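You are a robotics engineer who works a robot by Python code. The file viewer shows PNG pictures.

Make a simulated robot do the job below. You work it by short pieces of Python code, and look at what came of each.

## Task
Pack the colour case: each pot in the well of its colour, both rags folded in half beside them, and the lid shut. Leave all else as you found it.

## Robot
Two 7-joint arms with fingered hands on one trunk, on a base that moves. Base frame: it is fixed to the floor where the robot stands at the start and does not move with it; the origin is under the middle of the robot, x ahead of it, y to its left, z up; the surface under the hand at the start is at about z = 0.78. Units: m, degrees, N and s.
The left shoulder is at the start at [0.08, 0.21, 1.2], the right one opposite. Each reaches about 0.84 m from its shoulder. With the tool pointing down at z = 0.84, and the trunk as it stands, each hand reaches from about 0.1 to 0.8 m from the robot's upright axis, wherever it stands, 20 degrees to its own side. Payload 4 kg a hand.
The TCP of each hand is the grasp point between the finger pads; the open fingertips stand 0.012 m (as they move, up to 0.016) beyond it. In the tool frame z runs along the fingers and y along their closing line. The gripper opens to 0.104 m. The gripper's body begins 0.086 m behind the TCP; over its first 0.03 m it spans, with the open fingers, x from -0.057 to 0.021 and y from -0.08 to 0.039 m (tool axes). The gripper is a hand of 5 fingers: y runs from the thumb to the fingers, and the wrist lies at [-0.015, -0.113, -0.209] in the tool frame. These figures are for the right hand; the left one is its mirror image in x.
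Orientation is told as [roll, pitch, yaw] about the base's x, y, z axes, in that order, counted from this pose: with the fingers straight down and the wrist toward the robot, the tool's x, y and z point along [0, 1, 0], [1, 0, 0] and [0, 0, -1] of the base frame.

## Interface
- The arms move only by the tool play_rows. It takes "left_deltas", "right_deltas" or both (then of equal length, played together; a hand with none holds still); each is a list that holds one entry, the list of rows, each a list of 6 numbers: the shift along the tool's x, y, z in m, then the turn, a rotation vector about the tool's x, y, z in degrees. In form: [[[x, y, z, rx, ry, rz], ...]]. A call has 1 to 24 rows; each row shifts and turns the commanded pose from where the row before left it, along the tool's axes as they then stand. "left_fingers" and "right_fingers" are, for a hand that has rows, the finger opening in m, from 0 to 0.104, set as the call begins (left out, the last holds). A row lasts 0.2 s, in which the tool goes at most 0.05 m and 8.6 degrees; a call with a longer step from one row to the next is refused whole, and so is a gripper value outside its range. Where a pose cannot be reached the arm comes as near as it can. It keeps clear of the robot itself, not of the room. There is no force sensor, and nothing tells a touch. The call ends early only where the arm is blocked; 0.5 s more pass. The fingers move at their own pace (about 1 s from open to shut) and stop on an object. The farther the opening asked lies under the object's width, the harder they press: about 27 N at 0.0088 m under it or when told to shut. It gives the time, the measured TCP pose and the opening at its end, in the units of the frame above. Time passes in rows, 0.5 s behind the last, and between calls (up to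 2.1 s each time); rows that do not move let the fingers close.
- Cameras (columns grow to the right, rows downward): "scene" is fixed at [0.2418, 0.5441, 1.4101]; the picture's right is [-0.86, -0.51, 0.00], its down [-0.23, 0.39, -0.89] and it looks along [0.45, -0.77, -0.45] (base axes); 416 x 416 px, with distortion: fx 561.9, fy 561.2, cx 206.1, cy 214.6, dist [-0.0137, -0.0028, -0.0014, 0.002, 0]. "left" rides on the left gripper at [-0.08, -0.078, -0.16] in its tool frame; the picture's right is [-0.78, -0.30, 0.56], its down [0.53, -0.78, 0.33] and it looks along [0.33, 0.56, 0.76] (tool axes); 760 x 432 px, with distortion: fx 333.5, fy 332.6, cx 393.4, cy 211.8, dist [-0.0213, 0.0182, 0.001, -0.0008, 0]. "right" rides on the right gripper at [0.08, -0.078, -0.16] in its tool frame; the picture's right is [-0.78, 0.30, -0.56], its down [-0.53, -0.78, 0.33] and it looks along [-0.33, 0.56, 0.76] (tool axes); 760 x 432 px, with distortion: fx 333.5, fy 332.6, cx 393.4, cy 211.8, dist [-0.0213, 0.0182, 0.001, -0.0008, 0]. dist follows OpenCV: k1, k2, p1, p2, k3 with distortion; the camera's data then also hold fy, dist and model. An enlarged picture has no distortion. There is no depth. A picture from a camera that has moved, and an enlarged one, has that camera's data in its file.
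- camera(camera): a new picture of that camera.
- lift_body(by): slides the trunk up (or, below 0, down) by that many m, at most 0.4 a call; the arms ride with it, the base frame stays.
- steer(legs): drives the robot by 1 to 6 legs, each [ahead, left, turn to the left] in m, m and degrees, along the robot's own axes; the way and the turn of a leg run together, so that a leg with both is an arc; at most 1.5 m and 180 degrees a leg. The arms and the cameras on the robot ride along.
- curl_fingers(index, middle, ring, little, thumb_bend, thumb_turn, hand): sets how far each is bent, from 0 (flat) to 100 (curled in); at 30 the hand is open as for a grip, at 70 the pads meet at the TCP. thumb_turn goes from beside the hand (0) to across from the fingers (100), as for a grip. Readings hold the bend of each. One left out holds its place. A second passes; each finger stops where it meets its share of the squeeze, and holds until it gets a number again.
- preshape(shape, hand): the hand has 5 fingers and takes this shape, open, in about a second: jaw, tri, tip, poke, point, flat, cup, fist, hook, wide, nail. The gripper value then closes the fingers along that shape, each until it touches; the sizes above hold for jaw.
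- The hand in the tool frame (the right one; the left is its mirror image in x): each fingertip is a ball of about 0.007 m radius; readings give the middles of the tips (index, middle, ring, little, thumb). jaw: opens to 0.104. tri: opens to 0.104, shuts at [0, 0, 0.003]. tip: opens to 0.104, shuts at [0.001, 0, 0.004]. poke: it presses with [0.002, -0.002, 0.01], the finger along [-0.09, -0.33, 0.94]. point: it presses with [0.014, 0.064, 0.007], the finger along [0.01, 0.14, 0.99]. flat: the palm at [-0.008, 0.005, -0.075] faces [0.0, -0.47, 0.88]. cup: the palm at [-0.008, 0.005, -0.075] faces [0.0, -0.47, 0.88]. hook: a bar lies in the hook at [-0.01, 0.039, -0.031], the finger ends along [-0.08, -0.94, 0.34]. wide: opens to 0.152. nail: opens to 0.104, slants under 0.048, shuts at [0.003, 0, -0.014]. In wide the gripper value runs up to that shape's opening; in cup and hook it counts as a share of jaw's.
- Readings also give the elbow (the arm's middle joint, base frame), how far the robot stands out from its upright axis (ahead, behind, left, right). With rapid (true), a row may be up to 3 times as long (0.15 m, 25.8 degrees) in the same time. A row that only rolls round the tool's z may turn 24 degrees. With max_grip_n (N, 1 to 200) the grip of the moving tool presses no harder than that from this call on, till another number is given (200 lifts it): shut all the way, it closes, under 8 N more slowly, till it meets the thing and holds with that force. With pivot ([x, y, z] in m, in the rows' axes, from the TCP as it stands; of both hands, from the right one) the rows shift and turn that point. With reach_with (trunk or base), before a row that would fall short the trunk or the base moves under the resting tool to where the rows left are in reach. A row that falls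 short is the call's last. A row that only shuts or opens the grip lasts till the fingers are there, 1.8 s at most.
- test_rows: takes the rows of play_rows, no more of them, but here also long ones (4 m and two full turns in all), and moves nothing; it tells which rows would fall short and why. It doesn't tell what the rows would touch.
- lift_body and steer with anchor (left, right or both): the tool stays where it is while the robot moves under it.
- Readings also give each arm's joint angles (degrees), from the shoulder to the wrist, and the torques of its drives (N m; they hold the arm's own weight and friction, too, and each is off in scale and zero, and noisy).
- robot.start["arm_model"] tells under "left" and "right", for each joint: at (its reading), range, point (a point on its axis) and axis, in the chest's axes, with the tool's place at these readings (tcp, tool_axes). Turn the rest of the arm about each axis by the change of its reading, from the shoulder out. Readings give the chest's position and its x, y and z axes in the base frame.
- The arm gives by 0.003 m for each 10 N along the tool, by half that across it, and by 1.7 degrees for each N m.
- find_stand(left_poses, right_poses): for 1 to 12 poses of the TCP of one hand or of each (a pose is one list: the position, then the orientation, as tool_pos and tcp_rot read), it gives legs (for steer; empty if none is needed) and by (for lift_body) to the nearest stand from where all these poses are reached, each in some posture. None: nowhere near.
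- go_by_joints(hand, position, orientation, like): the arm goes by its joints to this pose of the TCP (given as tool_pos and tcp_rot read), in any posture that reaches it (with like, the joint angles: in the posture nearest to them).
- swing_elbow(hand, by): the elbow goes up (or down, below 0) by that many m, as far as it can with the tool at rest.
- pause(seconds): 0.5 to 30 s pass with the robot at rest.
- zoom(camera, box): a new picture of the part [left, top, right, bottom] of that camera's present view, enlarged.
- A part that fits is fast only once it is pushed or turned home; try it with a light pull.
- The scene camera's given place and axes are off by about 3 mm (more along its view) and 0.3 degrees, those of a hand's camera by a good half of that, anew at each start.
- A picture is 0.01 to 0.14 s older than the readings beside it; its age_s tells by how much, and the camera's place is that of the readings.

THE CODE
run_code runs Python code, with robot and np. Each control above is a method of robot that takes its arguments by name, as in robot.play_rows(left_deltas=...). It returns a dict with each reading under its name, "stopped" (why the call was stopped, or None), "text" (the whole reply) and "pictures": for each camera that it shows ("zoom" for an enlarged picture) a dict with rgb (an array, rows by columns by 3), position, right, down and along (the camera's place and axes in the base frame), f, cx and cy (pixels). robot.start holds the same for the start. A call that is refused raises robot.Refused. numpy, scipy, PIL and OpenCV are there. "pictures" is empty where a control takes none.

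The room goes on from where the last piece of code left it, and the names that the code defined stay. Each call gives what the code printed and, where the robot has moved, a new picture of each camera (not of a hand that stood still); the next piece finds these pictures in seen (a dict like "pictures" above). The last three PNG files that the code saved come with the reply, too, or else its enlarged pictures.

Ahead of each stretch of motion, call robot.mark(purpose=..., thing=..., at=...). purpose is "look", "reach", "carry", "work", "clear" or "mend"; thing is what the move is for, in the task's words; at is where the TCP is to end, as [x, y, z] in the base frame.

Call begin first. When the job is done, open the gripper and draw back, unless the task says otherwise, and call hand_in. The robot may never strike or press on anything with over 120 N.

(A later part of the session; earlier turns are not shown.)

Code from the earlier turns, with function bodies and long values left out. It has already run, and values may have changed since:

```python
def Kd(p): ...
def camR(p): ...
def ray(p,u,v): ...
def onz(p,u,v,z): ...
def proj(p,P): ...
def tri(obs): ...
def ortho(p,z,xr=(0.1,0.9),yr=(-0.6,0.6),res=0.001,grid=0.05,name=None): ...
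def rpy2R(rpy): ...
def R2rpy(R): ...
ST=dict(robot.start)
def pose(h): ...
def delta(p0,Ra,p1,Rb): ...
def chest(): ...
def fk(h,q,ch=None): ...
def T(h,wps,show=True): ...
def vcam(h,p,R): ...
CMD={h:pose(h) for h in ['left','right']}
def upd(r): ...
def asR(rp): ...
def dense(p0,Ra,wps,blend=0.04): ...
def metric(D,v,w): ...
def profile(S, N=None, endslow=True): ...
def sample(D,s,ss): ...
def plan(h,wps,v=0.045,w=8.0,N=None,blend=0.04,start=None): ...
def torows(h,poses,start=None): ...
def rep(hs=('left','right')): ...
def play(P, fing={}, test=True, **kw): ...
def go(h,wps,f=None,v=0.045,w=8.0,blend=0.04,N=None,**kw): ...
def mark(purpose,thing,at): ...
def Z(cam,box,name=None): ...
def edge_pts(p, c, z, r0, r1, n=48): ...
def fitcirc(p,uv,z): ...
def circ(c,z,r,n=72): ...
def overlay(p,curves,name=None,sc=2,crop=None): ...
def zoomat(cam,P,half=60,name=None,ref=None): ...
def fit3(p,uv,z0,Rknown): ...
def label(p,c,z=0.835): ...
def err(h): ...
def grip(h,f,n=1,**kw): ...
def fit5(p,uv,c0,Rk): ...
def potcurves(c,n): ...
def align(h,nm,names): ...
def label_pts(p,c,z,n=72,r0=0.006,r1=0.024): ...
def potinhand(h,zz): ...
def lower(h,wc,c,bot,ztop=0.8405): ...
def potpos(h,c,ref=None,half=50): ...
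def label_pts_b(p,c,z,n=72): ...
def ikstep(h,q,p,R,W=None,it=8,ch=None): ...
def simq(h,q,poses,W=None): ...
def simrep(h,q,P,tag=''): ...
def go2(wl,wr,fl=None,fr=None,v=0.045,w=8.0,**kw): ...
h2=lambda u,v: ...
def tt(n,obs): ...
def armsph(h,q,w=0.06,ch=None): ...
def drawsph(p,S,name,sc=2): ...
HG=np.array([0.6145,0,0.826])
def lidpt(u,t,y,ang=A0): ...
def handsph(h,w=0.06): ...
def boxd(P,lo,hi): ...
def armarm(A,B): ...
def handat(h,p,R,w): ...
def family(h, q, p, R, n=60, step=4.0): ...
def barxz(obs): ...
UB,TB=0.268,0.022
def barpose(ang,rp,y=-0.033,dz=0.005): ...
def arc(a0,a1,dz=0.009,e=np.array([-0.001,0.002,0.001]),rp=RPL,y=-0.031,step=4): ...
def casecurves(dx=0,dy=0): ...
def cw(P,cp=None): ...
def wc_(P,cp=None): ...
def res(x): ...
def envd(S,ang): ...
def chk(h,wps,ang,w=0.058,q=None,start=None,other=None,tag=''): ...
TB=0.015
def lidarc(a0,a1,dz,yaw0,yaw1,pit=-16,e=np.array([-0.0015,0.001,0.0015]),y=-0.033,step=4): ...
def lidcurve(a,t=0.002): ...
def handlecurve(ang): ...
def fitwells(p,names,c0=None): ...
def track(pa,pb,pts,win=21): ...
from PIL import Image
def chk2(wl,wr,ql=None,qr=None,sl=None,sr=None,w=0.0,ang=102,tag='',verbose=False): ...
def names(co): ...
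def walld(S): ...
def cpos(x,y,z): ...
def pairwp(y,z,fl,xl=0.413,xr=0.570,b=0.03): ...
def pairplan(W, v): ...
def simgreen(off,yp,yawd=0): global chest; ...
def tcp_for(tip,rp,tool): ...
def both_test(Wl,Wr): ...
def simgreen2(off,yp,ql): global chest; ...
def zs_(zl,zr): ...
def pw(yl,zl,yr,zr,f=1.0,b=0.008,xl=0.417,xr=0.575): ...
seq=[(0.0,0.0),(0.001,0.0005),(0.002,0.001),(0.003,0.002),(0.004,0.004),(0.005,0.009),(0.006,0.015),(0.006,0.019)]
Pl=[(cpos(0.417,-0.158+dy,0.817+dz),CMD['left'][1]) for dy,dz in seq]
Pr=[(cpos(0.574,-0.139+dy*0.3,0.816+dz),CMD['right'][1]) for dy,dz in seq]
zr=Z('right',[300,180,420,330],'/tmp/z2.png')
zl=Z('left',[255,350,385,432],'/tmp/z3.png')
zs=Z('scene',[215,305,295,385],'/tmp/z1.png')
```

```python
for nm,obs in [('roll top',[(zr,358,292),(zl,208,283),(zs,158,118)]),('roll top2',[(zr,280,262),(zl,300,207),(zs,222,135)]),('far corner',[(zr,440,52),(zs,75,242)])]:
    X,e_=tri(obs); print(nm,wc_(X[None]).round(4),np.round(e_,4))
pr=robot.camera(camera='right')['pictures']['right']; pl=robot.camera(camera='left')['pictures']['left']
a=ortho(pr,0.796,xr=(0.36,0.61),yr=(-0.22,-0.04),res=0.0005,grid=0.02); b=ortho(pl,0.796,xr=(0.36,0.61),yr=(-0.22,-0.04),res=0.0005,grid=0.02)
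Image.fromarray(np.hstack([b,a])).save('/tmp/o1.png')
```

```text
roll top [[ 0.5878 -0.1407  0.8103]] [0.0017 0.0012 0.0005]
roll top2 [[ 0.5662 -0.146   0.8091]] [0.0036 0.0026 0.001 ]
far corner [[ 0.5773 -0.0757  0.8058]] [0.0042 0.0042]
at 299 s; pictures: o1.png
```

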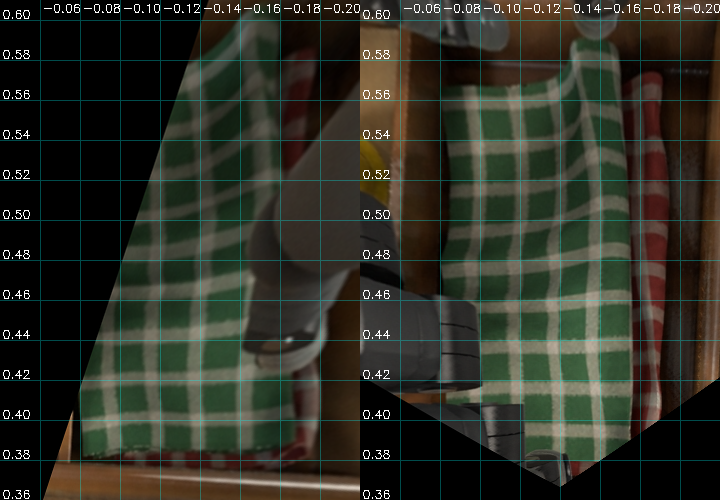

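```python
zs=Z('scene',[50,150,290,390],None)
overlay(zs,[cw(handlecurve(102)),cw(lidcurve(102))]+[cw(c_) for c_ in casecurves()],'/tmp/z1.png')
E0=np.array([-0.0015,0.001,0.0015])
Rh=rpy2R([0,-16,-3]); bar=cw(lidpt(UB,TB,-0.033,102)); print('bar',bar.round(4))
grasp=bar+Rh@np.array([0,0,0.013])-E0; pre=bar+Rh@np.array([0,0,-0.03])-E0; print(grasp.round(4),pre.round(4))
wr=[((0.52,-0.16,0.91),(-15,10,75),0.03),((0.40,-0.24,0.92),(0,0,25),0.04),((0.34,-0.29,0.91),(0,0,-12))]
wl=[((0.37,-0.04,0.95),(0,-16,-80),0.04),((0.43,0.0,1.06),(0,-16,-45),0.05),((0.60,-0.035,1.125),(0,-16,-8),0.03),(pre,Rh)]
S=chk2(wl,wr,w=0.034,tag='to handle')
S=chk2([(grasp,Rh)],[wr[-1]],*S,w=0.034,tag='grasp')
for y1 in (-3,-10):
    arc=lidarc(102,0,0.016,-3,y1)
    S_=chk2(arc,[wr[-1]],*S,w=0.01,tag=f'arc {y1}',ang=0)
    sub=arc[1::3]+[arc[-1]]
    both_test(wl+[(grasp,Rh)]+sub,wr+[wr[-1]]*(len(sub)+2))
```

```text
bar [ 0.6731 -0.0474  1.085 ]
[ 0.6782 -0.0486  1.071 ] [ 0.6663 -0.048   1.1124]
to handle qL [ -2.  82. -58.  64.  25. -81.  50.] qR [ 33.  -6.  -7. 137.   8. -96. -11.] elb [0.38 0.22 1.15] [ 0.04 -0.19  0.9 ] 
    {'L': {'back': 0.036, 'right': 0.217, 'table': 0.078, 'case': 0.036, 'lid': 0.036}, 'R': {'back': 0.166, 'right': 0.025, 'table': 0.052, 'case': 0.019, 'lid': 0.034}} arms 0.04 miss [np.float64(0.0), np.float64(0.0)]
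grasp qL [ -2.  78. -60.  63.  23. -76.  51.] qR [ 33.  -6.  -7. 137.   8. -96. -11.] elb [0.37 0.22 1.13] [ 0.04 -0.19  0.9 ] 
    {'L': {'back': 0.024, 'right': 0.241, 'table': 0.269, 'case': 0.234, 'lid': -0.006}, 'R': {'back': 0.353, 'right': 0.035, 'table': 0.116, 'case': 0.107, 'lid': 0.229}} arms 0.247 miss [np.float64(0.0), np.float64(0.0)]
arc -3 qL [  14.   41. -115.  110.  -15. -101.   99.] qR [ 33.  -6.  -7. 137.   8. -96. -11.] elb [0.28 0.28 0.98] [ 0.04 -0.19  0.9 ] 
    {'L': {'back': 0.038, 'right': 0.242, 'table': 0.027, 'case': 0.002, 'lid': -0.012}, 'R': {'back': 0.358, 'right': 0.035, 'table': 0.116, 'case': 0.105, 'lid': 0.085}} arms 0.046 miss [np.float64(0.0), np.float64(0.0)]
  test: every row is in reach
arc -10 qL [  21.   41. -119.  112.  -18.  -93.   94.] qR [ 33.  -6.  -7. 137.   8. -96. -11.] elb [0.27 0.3  0.98] [ 0.04 -0.19  0.9 ] 
    {'L': {'back': 0.038, 'right': 0.243, 'table': 0.027, 'case': 0.002, 'lid': -0.013}, 'R': {'back': 0.358, 'right': 0.035, 'table': 0.116, 'case': 0.105, 'lid': 0.085}} arms 0.063 miss [np.float64(0.0), np.float64(0.0)]
  test: every row is in reach
at 299 s; pictures: scene, z1.png
```

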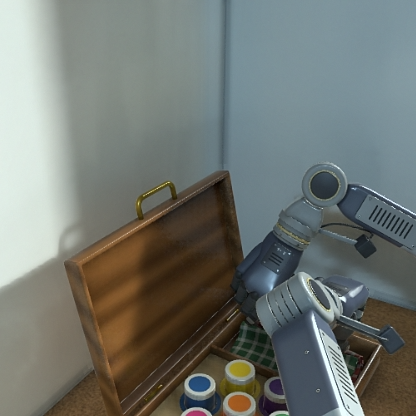

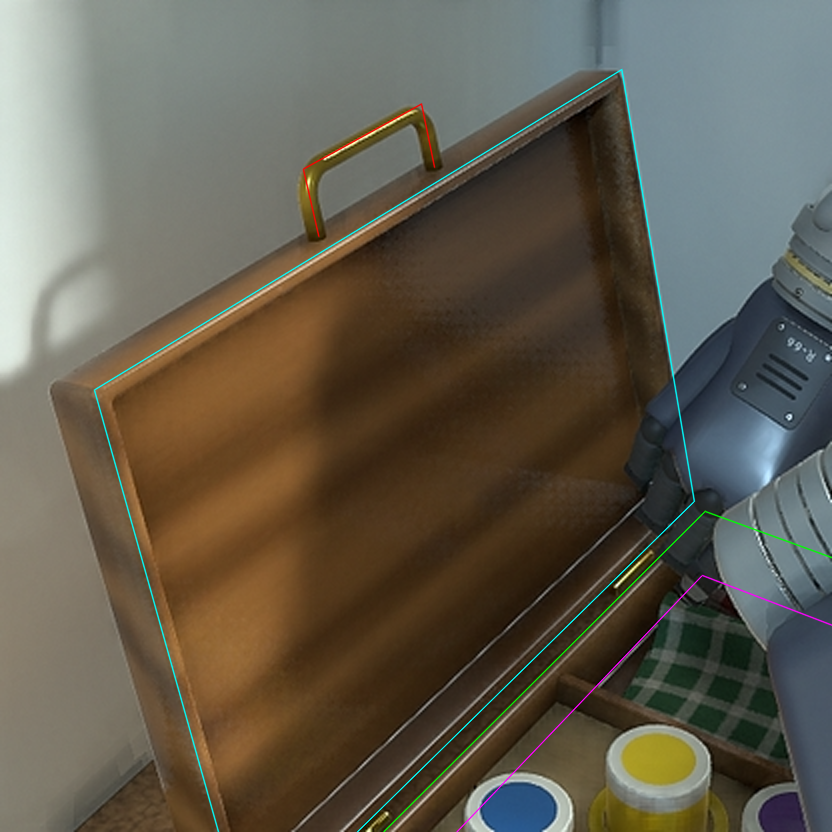

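```python
def lidpose(a,pit,yaw,dz,y=-0.033,dy=0.0):
    Rr_=rpy2R([0,pit,yaw]); return cw(lidpt(UB,TB,y,a))+Rr_@np.array([0,dy,dz])-E0,Rr_
def lidarc2(a0,a1,pit1,yaw1,dz0=0.016,dz1=0.013,step=4,astart=70):
    out=[]
    for a in np.linspace(a0,a1,max(2,int(abs(a1-a0)/step)+1))[1:]:
        f=np.clip((astart-a)/astart,0,1); g=np.clip((30-a)/30,0,1)
        out.append((*lidpose(a,-16+(pit1+16)*f,-3+(yaw1+3)*f,dz0+(dz1-dz0)*g),0.0))
    return out
def lidclear(a,pose_,w=0.004):
    Sx=handat('left',*pose_,w); P_=Sx[:,:3]; aa=np.radians(a); Q=wc_(P_); D=Q-HG
    L=np.c_[-D[:,0]*np.cos(aa)+D[:,2]*np.sin(aa),Q[:,1],D[:,0]*np.sin(aa)+D[:,2]*np.cos(aa)]
    return round(float((boxd(L,(0.002,-0.208,0),(0.239,0.145,0.027))-Sx[:,3]).min()),4),envd(Sx,a)['case']
for pit1 in (-35,-45,-55):
    print(pit1,[(a,lidclear(a,lidpose(a,-16+(pit1+16)*np.clip((70-a)/70,0,1),-3,0.016-0.003*np.clip((30-a)/30,0,1)))) for a in (102,80,60,40,20,10,0)])
    for y1 in (-3,-10):
        arc=lidarc2(102,0,pit1,y1)
        S_=chk2(arc,[wr[-1]],*S,w=0.01,tag=f'arc {pit1} {y1}',ang=0)
        sub=arc[1::3]+[arc[-1]]
        both_test(wl+[(grasp,Rh)]+sub,wr+[wr[-1]]*(len(sub)+2))
```

```text
-35 [(102, (-0.0011, 0.24)), (80, (-0.0006, 0.237)), (60, (-0.0014, 0.21)), (40, (-0.0021, 0.154)), (20, (-0.0006, 0.077)), (10, (-0.0012, 0.039)), (0, (-0.0022, 0.006))]
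arc -35 -3 qL [   7.   41. -125.  102.  -33. -110.  111.] qR [ 33.  -6.  -7. 137.   8. -96. -11.] elb [0.28 0.25 0.98] [ 0.04 -0.19  0.9 ] 
    {'L': {'back': 0.038, 'right': 0.242, 'table': 0.029, 'case': 0.005, 'lid': -0.005}, 'R': {'back': 0.358, 'right': 0.035, 'table': 0.116, 'case': 0.105, 'lid': 0.085}} arms 0.047 miss [np.float64(0.0), np.float64(0.0)]
  test: every row is in reach
arc -35 -10 qL [  14.   43. -132.  106.  -36. -103.  110.] qR [ 33.  -6.  -7. 137.   8. -96. -11.] elb [0.29 0.27 0.99] [ 0.04 -0.19  0.9 ] 
    {'L': {'back': 0.038, 'right': 0.242, 'table': 0.029, 'case': 0.004, 'lid': -0.006}, 'R': {'back': 0.358, 'right': 0.035, 'table': 0.116, 'case': 0.105, 'lid': 0.085}} arms 0.055 miss [np.float64(0.0), np.float64(0.0)]
  test: every row is in reach
-45 [(102, (-0.0011, 0.24)), (80, (-0.0006, 0.237)), (60, (-0.0013, 0.21)), (40, (-0.0021, 0.154)), (20, (-0.0008, 0.078)), (10, (0.0006, 0.038)), (0, (0.0003, 0.007))]
arc -45 -3 qL [   3.   39. -129.   96.  -40. -114.  115.] qR [ 33.  -6.  -7. 137.   8. -96. -11.] elb [0.28 0.24 0.98] [ 0.04 -0.19  0.9 ] 
    {'L': {'back': 0.038, 'right': 0.242, 'table': 0.029, 'case': 0.007, 'lid': -0.002}, 'R': {'back': 0.358, 'right': 0.035, 'table': 0.116, 'case': 0.105, 'lid': 0.085}} arms 0.046 miss [np.float64(0.0), np.float64(0.0)]
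  test: every row is in reach
arc -45 -10 qL [  10.   42. -135.   99.  -44. -108.  114.] qR [ 33.  -6.  -7. 137.   8. -96. -11.] elb [0.29 0.26 0.99] [ 0.04 -0.19  0.9 ] 
    {'L': {'back': 0.038, 'right': 0.242, 'table': 0.029, 'case': 0.006, 'lid': -0.003}, 'R': {'back': 0.358, 'right': 0.035, 'table': 0.116, 'case': 0.105, 'lid': 0.085}} arms 0.054 miss [np.float64(0.0), np.float64(0.0)]
  test: every row is in reach
-55 [(102, (-0.0011, 0.24)), (80, (-0.0006, 0.237)), (60, (-0.0012, 0.21)), (40, (-0.0019, 0.154)), (20, (-0.001, 0.078)), (10, (0.0001, 0.038)), (0, (0.0014, 0.009))]
arc -55 -3 qL [   4.   34. -130.   88.  -53. -115.  115.] qR [ 33.  -6.  -7. 137.   8. -96. -11.] elb [0.26 0.24 0.96] [ 0.04 -0.19  0.9 ] 
    {'L': {'back': 0.038, 'right': 0.242, 'table': 0.012, 'case': 0.01, 'lid': -0.002}, 'R': {'back': 0.358, 'right': 0.035, 'table': 0.116, 'case': 0.105, 'lid': 0.085}} arms 0.045 miss [np.float64(0.0), np.float64(0.0)]
  test: every row is in reach
arc -55 -10 qL [   7.   39. -137.   91.  -52. -113.  118.] qR [ 33.  -6.  -7. 137.   8. -96. -11.] elb [0.28 0.25 0.98] [ 0.04 -0.19  0.9 ] 
    {'L': {'back': 0.038, 'right': 0.242, 'table': 0.013, 'case': 0.009, 'lid': -0.003}, 'R': {'back': 0.358, 'right': 0.035, 'table': 0.116, 'case': 0.105, 'lid': 0.085}} arms 0.053 miss [np.float64(0.0), np.float64(0.0)]
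  test: every row is in reach
at 299 s; pictures: scene
```

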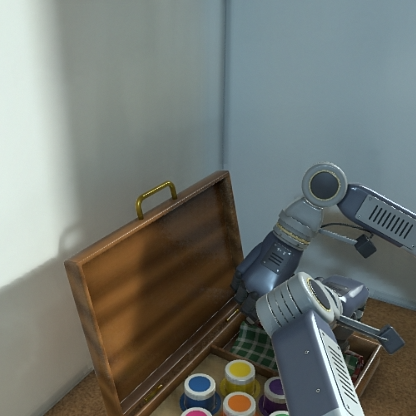

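```python
# arm against the moving lid
angs=np.linspace(102,0,26)[1:]; arc=lidarc2(102,0,-48,-8); qs=simq('left',S[0],[(a_[0],a_[1]) for a_ in arc])
print([ (int(a),envd(armsph('left',q_,0.0)[-17:],a)['lid']) for a,q_ in zip(angs,qs)][::2])
mark('clear','green rag',wr[-1][0])
go2([wl[0][:2]],wr,fl=0.034,v=0.04)
zl=Z('left',[230,150,600,400],'/tmp/z3.png'); zr=Z('right',[0,0,400,260],'/tmp/z2.png'); Z('scene',[190,280,390,416],'/tmp/z1.png')
```

```text
[(97, 0.176), (89, 0.181), (81, 0.171), (73, 0.149), (65, 0.13), (57, 0.117), (48, 0.108), (40, 0.104), (32, 0.101), (24, 0.097), (16, 0.097), (8, 0.103), (0, 0.114)]
left pos [ 0.3713 -0.0405  0.9504] rpy [-0.1, -16.0, -80.0] w 0.0305 err [ 0.0013 -0.0005  0.0004] elbow [0.2231, 0.3514, 0.9788] q [40.8, 42.6, -76.4, 113.4, 67.3, -66.8, -23.0]
right pos [ 0.3389 -0.2881  0.9101] rpy [0.1, 0.3, -12.1] w 0.0246 err [-0.0011  0.0019  0.0001] elbow [0.0361, -0.1857, 0.9052] q [31.9, -6.3, -5.9, 137.7, 8.0, -95.5, -10.9]
at 303 s; pictures: scene, right, left, z3.png, z2.png, z1.png
```

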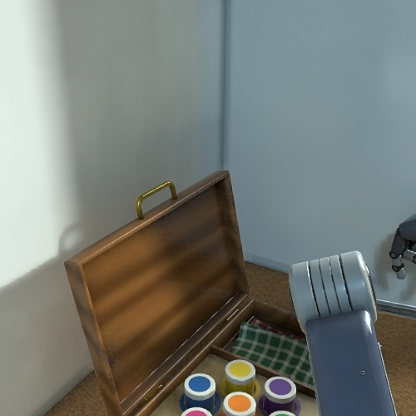

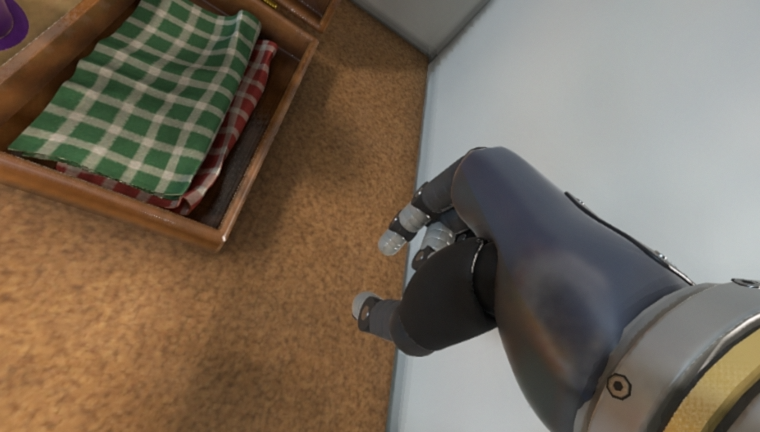

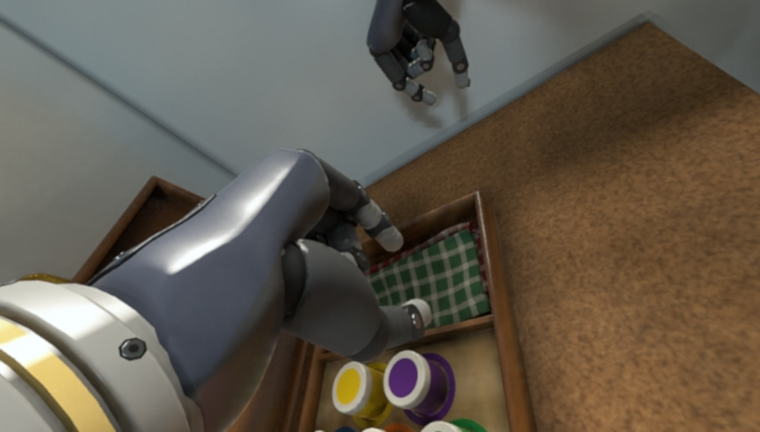

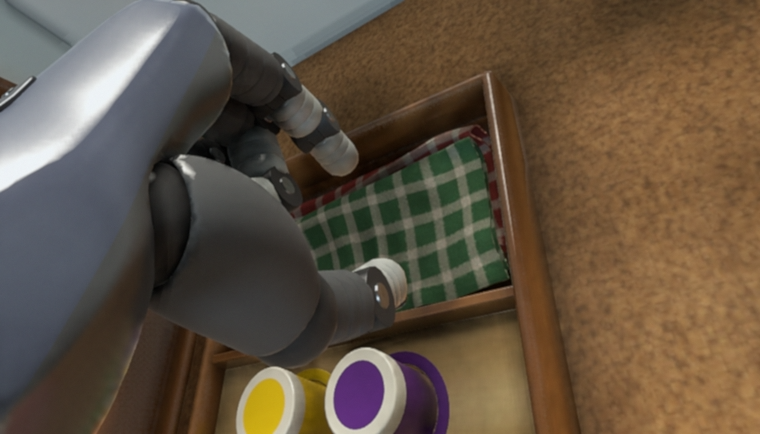

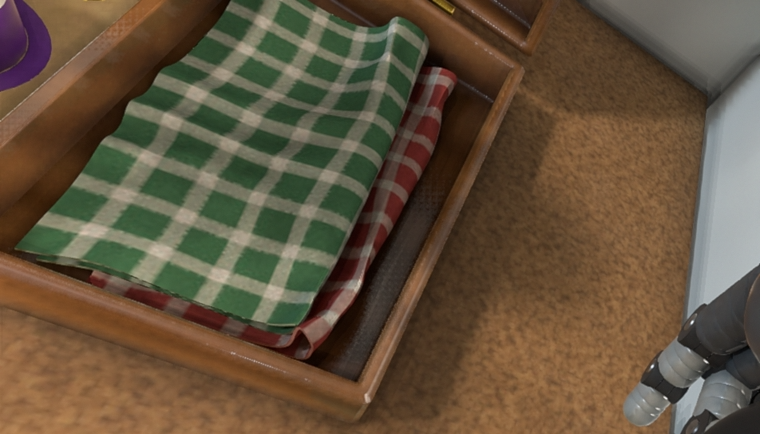

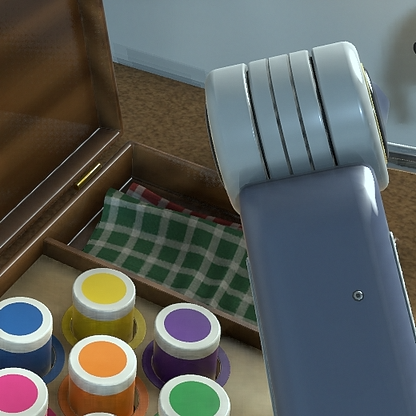

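```python
Z('scene',[222,315,302,385],'/tmp/z1.png')
Z('right',[70,0,210,90],'/tmp/z2.png')
Z('right',[0,100,240,235],'/tmp/z3.png')
```

```text
at 303 s; pictures: z1.png, z2.png, z3.png
```

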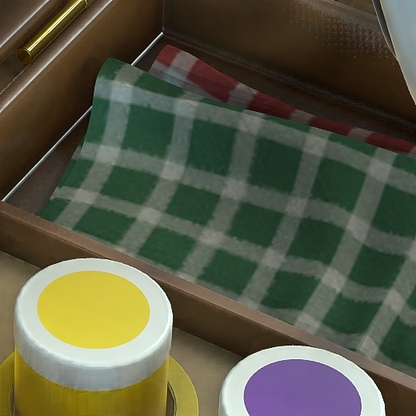

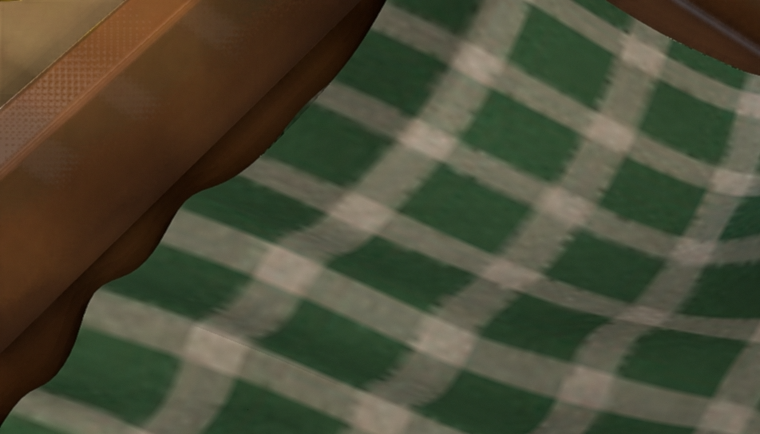

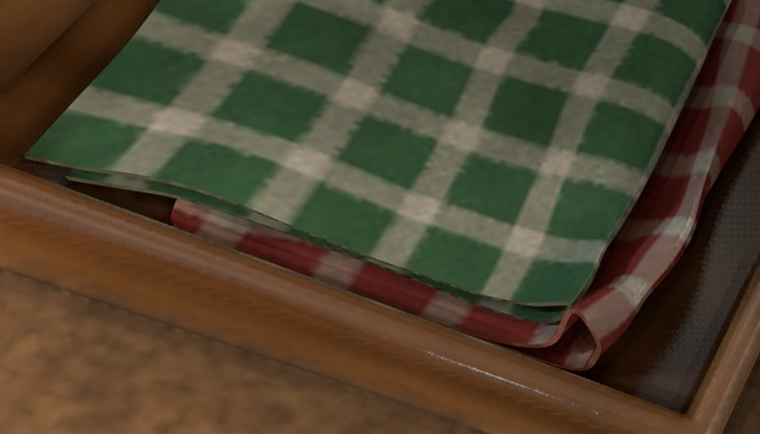

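```python
mark('reach','lid handle',pre)
upd(robot.preshape(shape='tri',hand='left'))
chk('left',wl[1:],102,w=0.034,tag='to handle')
go('left',wl[1:],f=0.034,max_grip_n=15)
print(ST['left_fingertips'])
pl=robot.camera(camera='left')['pictures']['left']
zl=Z('left',[300,190,520,360],None); overlay(zl,[cw(handlecurve(102)),cw(lidcurve(102))],'/tmp/z2.png',sc=1)
zs=Z('scene',[110,130,220,240],None); overlay(zs,[cw(handlecurve(102)),cw(lidcurve(102))],'/tmp/z1.png',sc=2)
```

```text
to handle [ -2.  82. -57.  64.  25. -81.  49.] elbow [0.38 0.21 1.15] {'back': 0.036, 'right': 0.242, 'table': 0.121, 'case': 0.113, 'lid': 0.036} arms 0.139 miss 0.0
left pos [ 0.6648 -0.047   1.1142] rpy [0.0, -15.9, -2.8] w 0.0355 err [-0.0015  0.001   0.0018] elbow [0.3748, 0.2151, 1.1496] q [-1.9, 81.5, -56.5, 65.3, 24.0, -82.1, 49.3]
[[-0.0095, 0.0236, 0.0045], [0.0086, 0.0239, 0.0042], [0.0248, -0.0071, -0.0552], [0.0367, -0.0081, -0.0619], [-0.0001, -0.0246, 0.0026]]
at 307 s; pictures: scene, left, z2.png, z1.png
```

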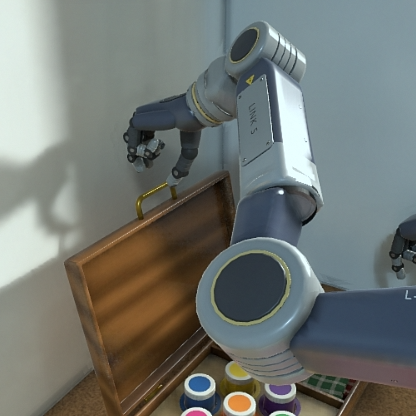

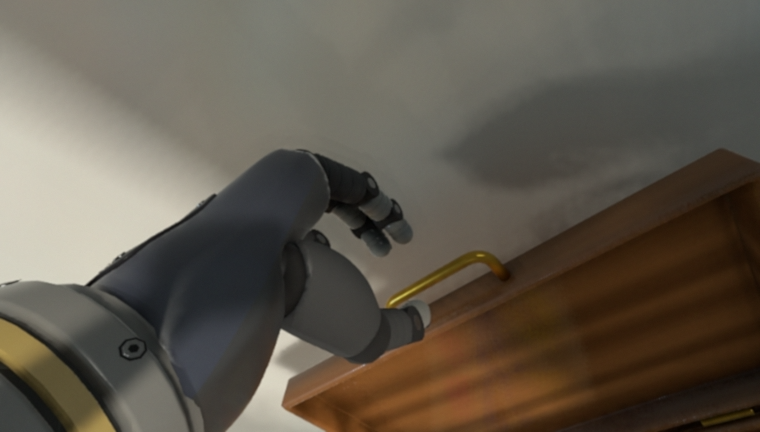

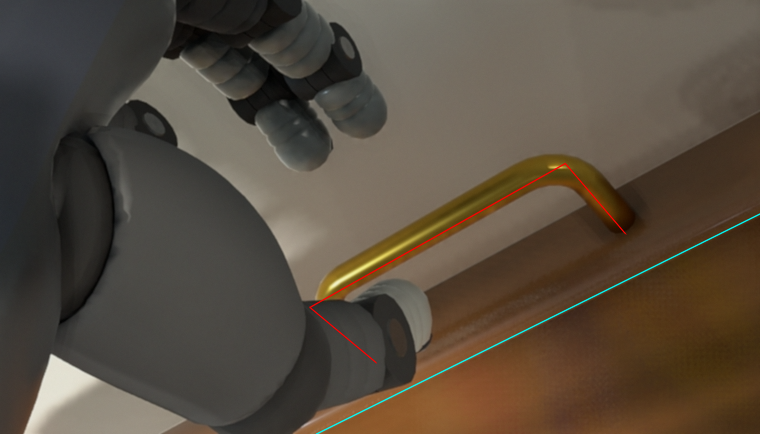

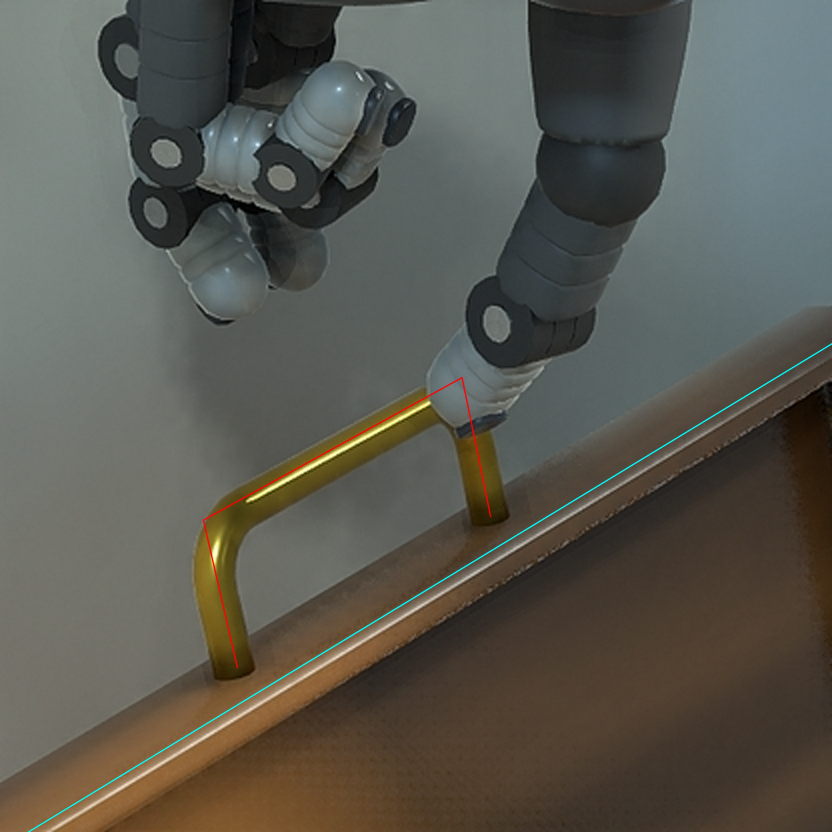

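```python
mark('reach','lid handle',grasp)
go('left',[(grasp,Rh)],v=0.016)
grip('left',0.0,n=1,max_grip_n=15); rep(['left'])
zl=Z('left',[300,190,520,360],'/tmp/z2.png')
zs=Z('scene',[110,140,220,250],None); overlay(zs,[cw(handlecurve(102)),cw(lidcurve(102))],'/tmp/z1.png',sc=2)
```

```text
left pos [ 0.679  -0.049   1.0739] rpy [-0.1, -16.0, -2.9] w 0.0354 err [ 0.0008 -0.0004  0.0029] elbow [0.3741, 0.2154, 1.1319] q [-1.9, 78.6, -59.3, 62.7, 22.8, -76.8, 50.9]
grip left 0.0079 [[-0.0076, 0.003, 0.0035], [0.0098, 0.002, 0.0014], [0.0246, -0.0071, -0.0628], [0.0362, -0.0063, -0.0671], [0.0001, -0.0227, 0.0029]] [71.0, 72.0, 99.0, 100.0, 58.0, 100.0] None
left pos [ 0.6784 -0.0492  1.0734] rpy [-0.1, -15.3, -2.7] w 0.0079 err [ 0.0002 -0.0006  0.0024] elbow [0.3753, 0.2144, 1.1307] q [-2.1, 78.8, -59.1, 62.2, 23.3, -77.3, 50.7]
at 311 s; pictures: scene, left, z2.png, z1.png
```

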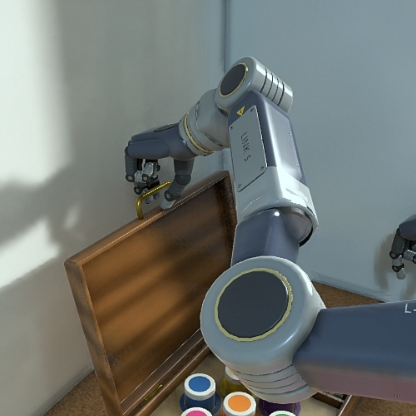

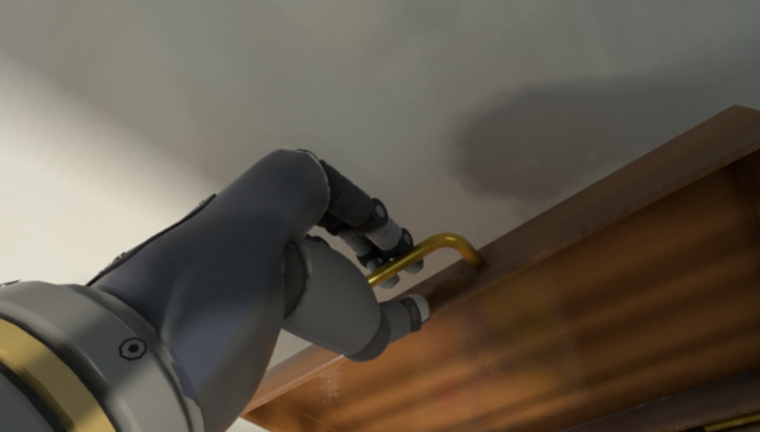

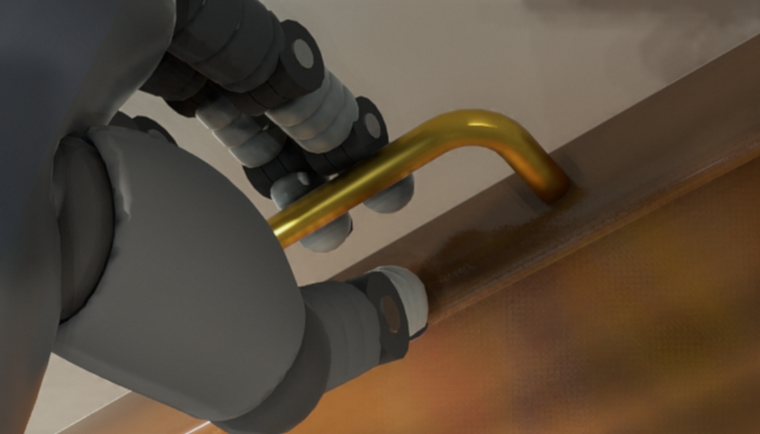

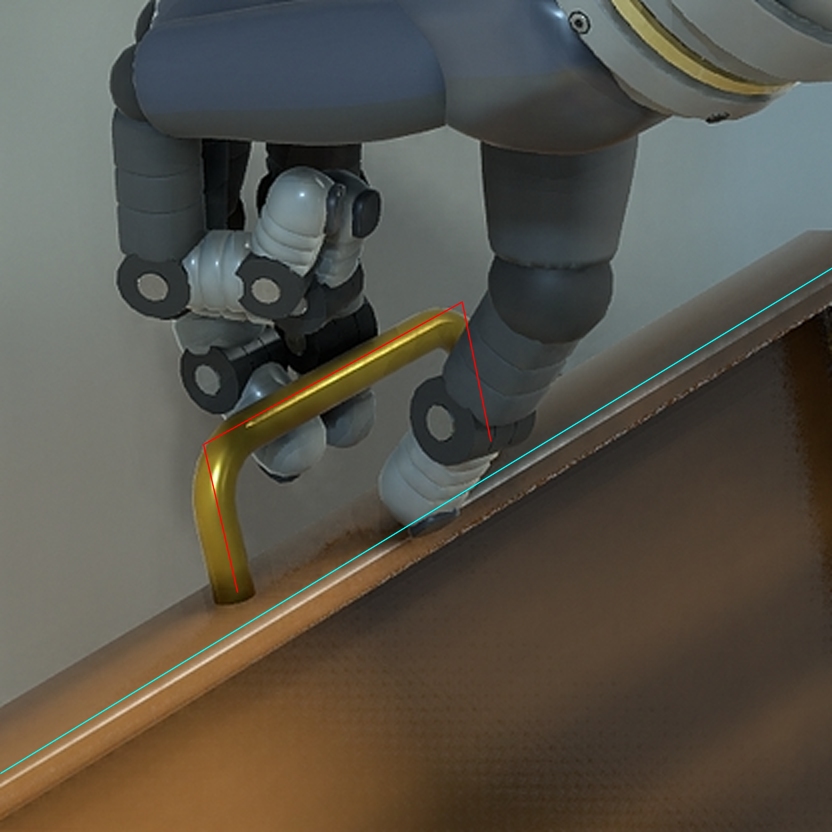

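```python
wp=[(*lidpose(101,-16,-3,0.009),0.0),(*lidpose(98,-16,-3,0.009),0.0),(*lidpose(94,-16,-3,0.010),0.0),(*lidpose(90,-16,-3,0.012),0.0),(*lidpose(86,-16,-3,0.014),0.0)]
mark('work','lid',wp[-1][0])
go('left',wp,v=0.012)
print(ST['left_fingertips'],ST['left_bend'])
zl=Z('left',[300,190,520,360],'/tmp/z2.png')
zs=Z('scene',[40,130,320,410],None); overlay(zs,[cw(handlecurve(86)),cw(lidcurve(86))]+[cw(c_) for c_ in casecurves()],'/tmp/z1.png',sc=2)
```

```text
left pos [ 0.6052 -0.0435  1.081 ] rpy [0.0, -15.9, -2.7] w 0.0 err [0.0008 0.0013 0.0016] elbow [0.367, 0.2353, 1.1141] q [2.1, 75.5, -60.2, 82.0, 21.3, -90.1, 56.7]
[[-0.01, -0.0025, 0.0025], [0.009, -0.0049, 0.0002], [0.0249, -0.0049, -0.0659], [0.0366, -0.0056, -0.0702], [-0.0011, -0.0116, 0.0013]] [71.0, 73.0, 100.0, 100.0, 65.0, 100.0]
at 313 s; pictures: scene, left, z2.png, z1.png
```

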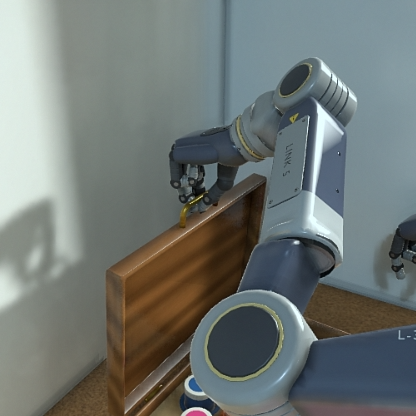

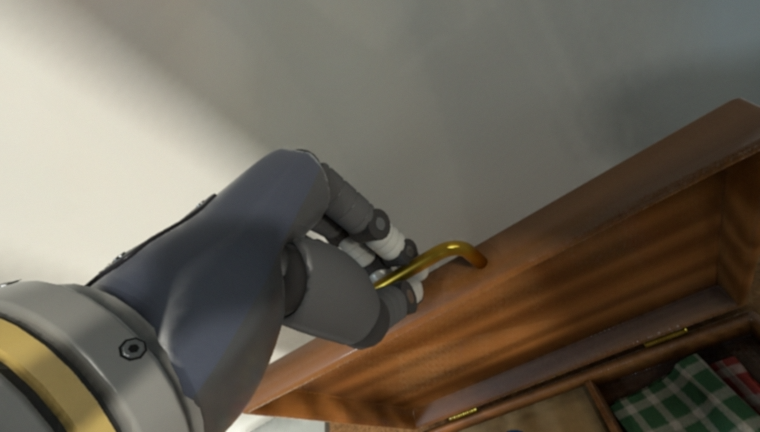

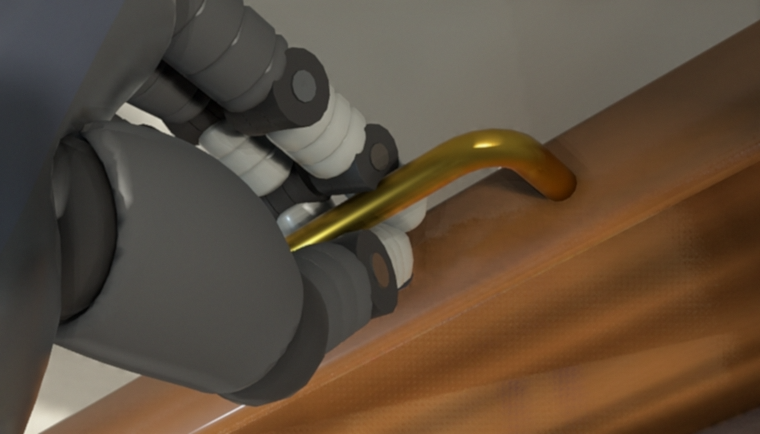

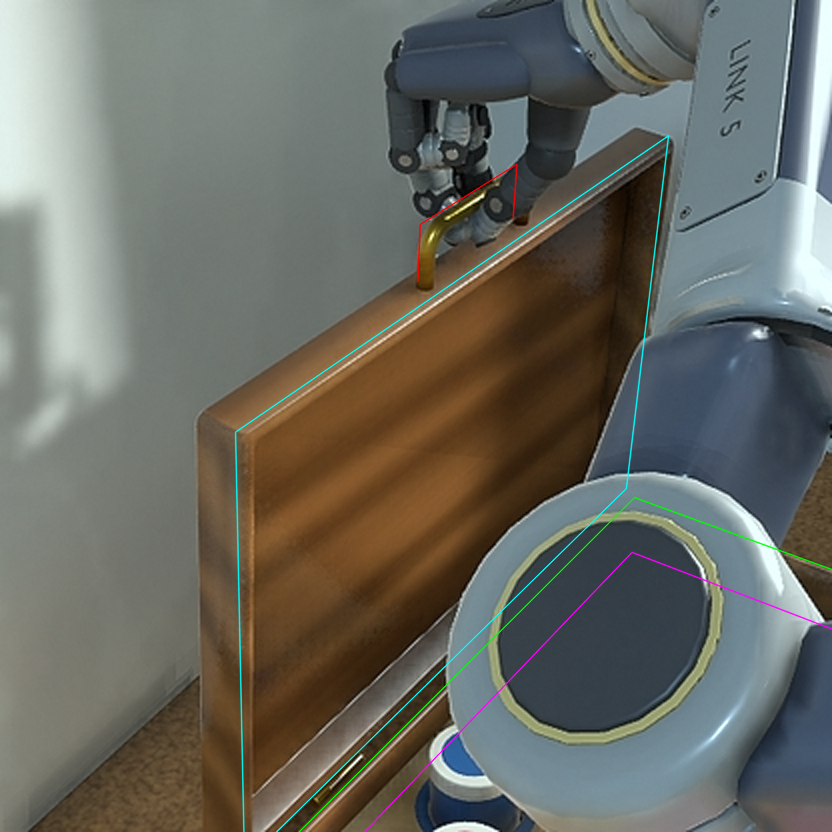

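```python
def lp(a):
    f=np.clip((75-a)/75,0,1); g=np.clip((30-a)/30,0,1)
    return (*lidpose(a,-16-32*f,-3-3*f,0.015-0.002*g,dy=0.002),0.0)
wp=[lp(a) for a in np.arange(82,9,-4)]
mark('work','lid',lp(0)[0])
go('left',wp,v=0.026)
print(ST['left_fingertips'],ST['left_bend'],ST['left_joint torques'])
zl=Z('left',[300,190,520,360],'/tmp/z2.png')
zs=Z('scene',[140,200,416,416],None); overlay(zs,[cw(handlecurve(10)),cw(lidcurve(10))]+[cw(c_) for c_ in casecurves()],'/tmp/z1.png',sc=2)
pr=robot.camera(camera='right')['pictures']['right']; overlay(pr,[cw(handlecurve(10)),cw(lidcurve(10))]+[cw(c_) for c_ in casecurves()],'/tmp/z3.png',sc=2,crop=[0,0,400,300])
```

```text
left pos [ 0.3559 -0.0328  0.878 ] rpy [-0.1, -43.6, -5.4] w 0.0 err [ 0.0017 -0.0007  0.0007] elbow [0.2402, 0.2842, 0.9562] q [19.9, 33.2, -127.0, 106.4, -53.4, -103.6, 97.1]
[[-0.0057, -0.0009, 0.0034], [0.0098, -0.0071, 0.0001], [0.0249, -0.0049, -0.0659], [0.0366, -0.0056, -0.0702], [-0.0015, -0.0093, 0.0019]] [71.0, 74.0, 100.0, 100.0, 66.0, 100.0] [-1.09, 4.86, 2.29, 7.68, -1.74, 0.18, 0.12]
at 317 s; pictures: scene, left, z2.png, z1.png, z3.png
```

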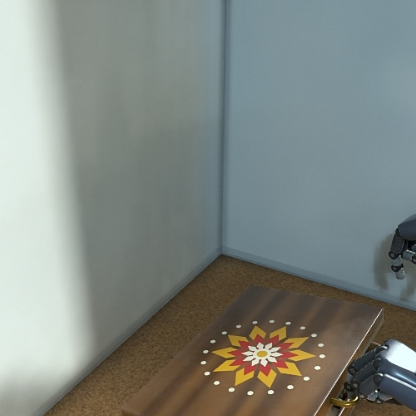

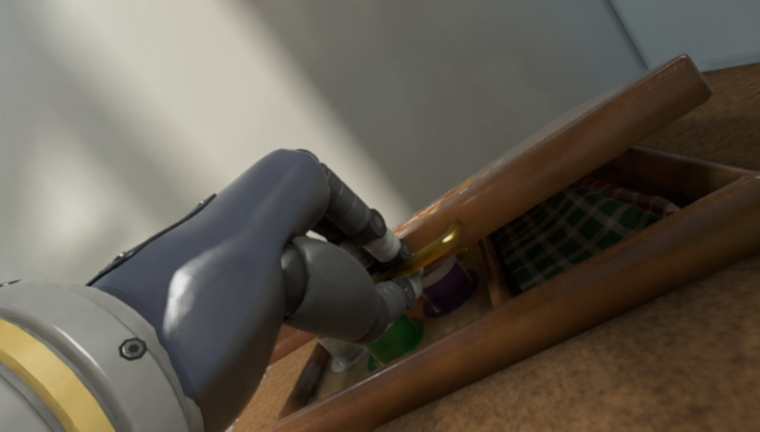

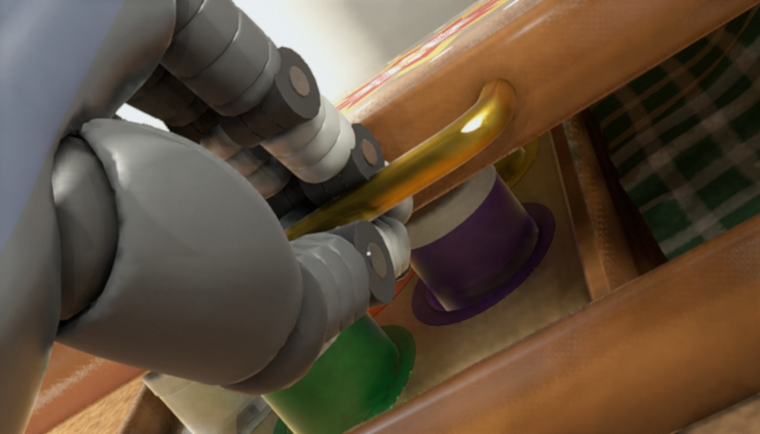

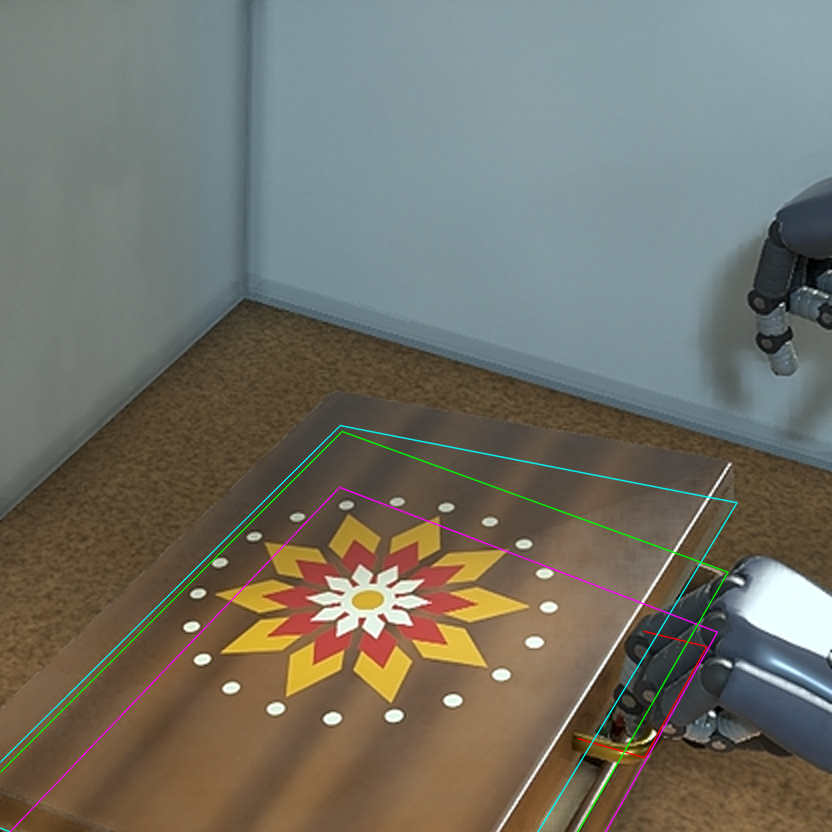

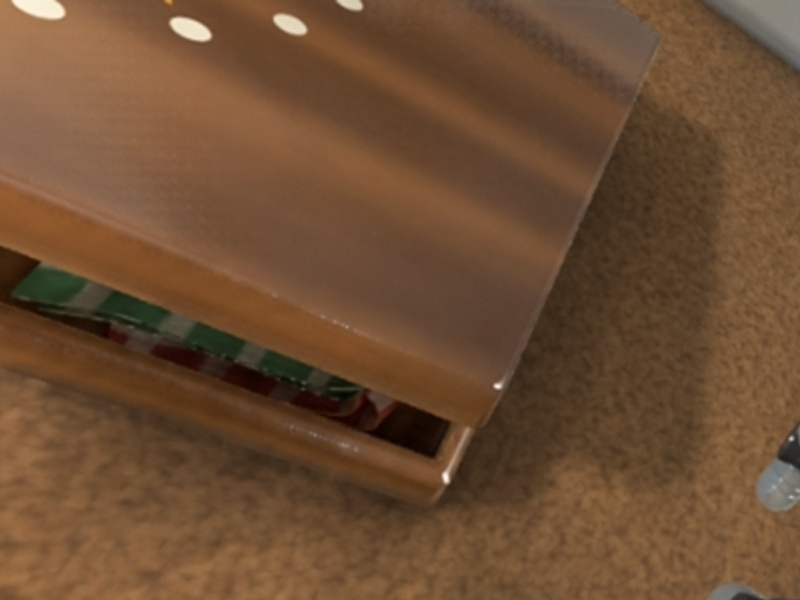

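```python
for dz,dy,w in ((0.013,0.002,0.0),(0.011,0.0,0.012),(0.009,-0.002,0.022),(0.0,-0.002,0.022),(-0.01,-0.002,0.022)):
    print(dz,dy,w,lidclear(0,lidpose(0,-48,-6,dz,dy=dy),w))
mark('work','lid',lp(0)[0])
go('left',[lp(6),lp(3),lp(0)],v=0.011)
print(ST['left_fingertips'],ST['left_bend'],ST['left_joint torques'])
zl=Z('left',[300,190,520,360],'/tmp/z2.png')
Z('left',[560,100,760,260],'/tmp/z3.png')
zs=Z('scene',[140,200,416,416],None); overlay(zs,[cw(handlecurve(0)),cw(lidcurve(0))]+[cw(c_) for c_ in casecurves()],'/tmp/z1.png',sc=2)
```

```text
0.013 0.002 0.0 (0.0003, 0.007)
0.011 0.0 0.012 (-0.0, 0.01)
0.009 -0.002 0.022 (-0.0004, 0.012)
0.0 -0.002 0.022 (0.0063, 0.021)
-0.01 -0.002 0.022 (0.0139, 0.031)
left pos [ 0.3504 -0.031   0.8346] rpy [-0.2, -48.0, -5.8] w 0.0 err [0.0028 0.0009 0.0023] elbow [0.2365, 0.2772, 0.9544] q [19.3, 31.0, -132.6, 95.6, -57.9, -103.7, 107.1]
[[-0.0057, -0.0013, 0.0027], [0.0098, -0.0071, 0.0001], [0.0249, -0.0049, -0.0659], [0.0366, -0.0056, -0.0702], [-0.0009, -0.0099, 0.0011]] [71.0, 74.0, 100.0, 100.0, 66.0, 100.0] [-1.02, 3.1, 1.13, 7.46, -1.6, -0.23, 0.0]
at 318 s; pictures: scene, left, z2.png, z3.png, z1.png
```

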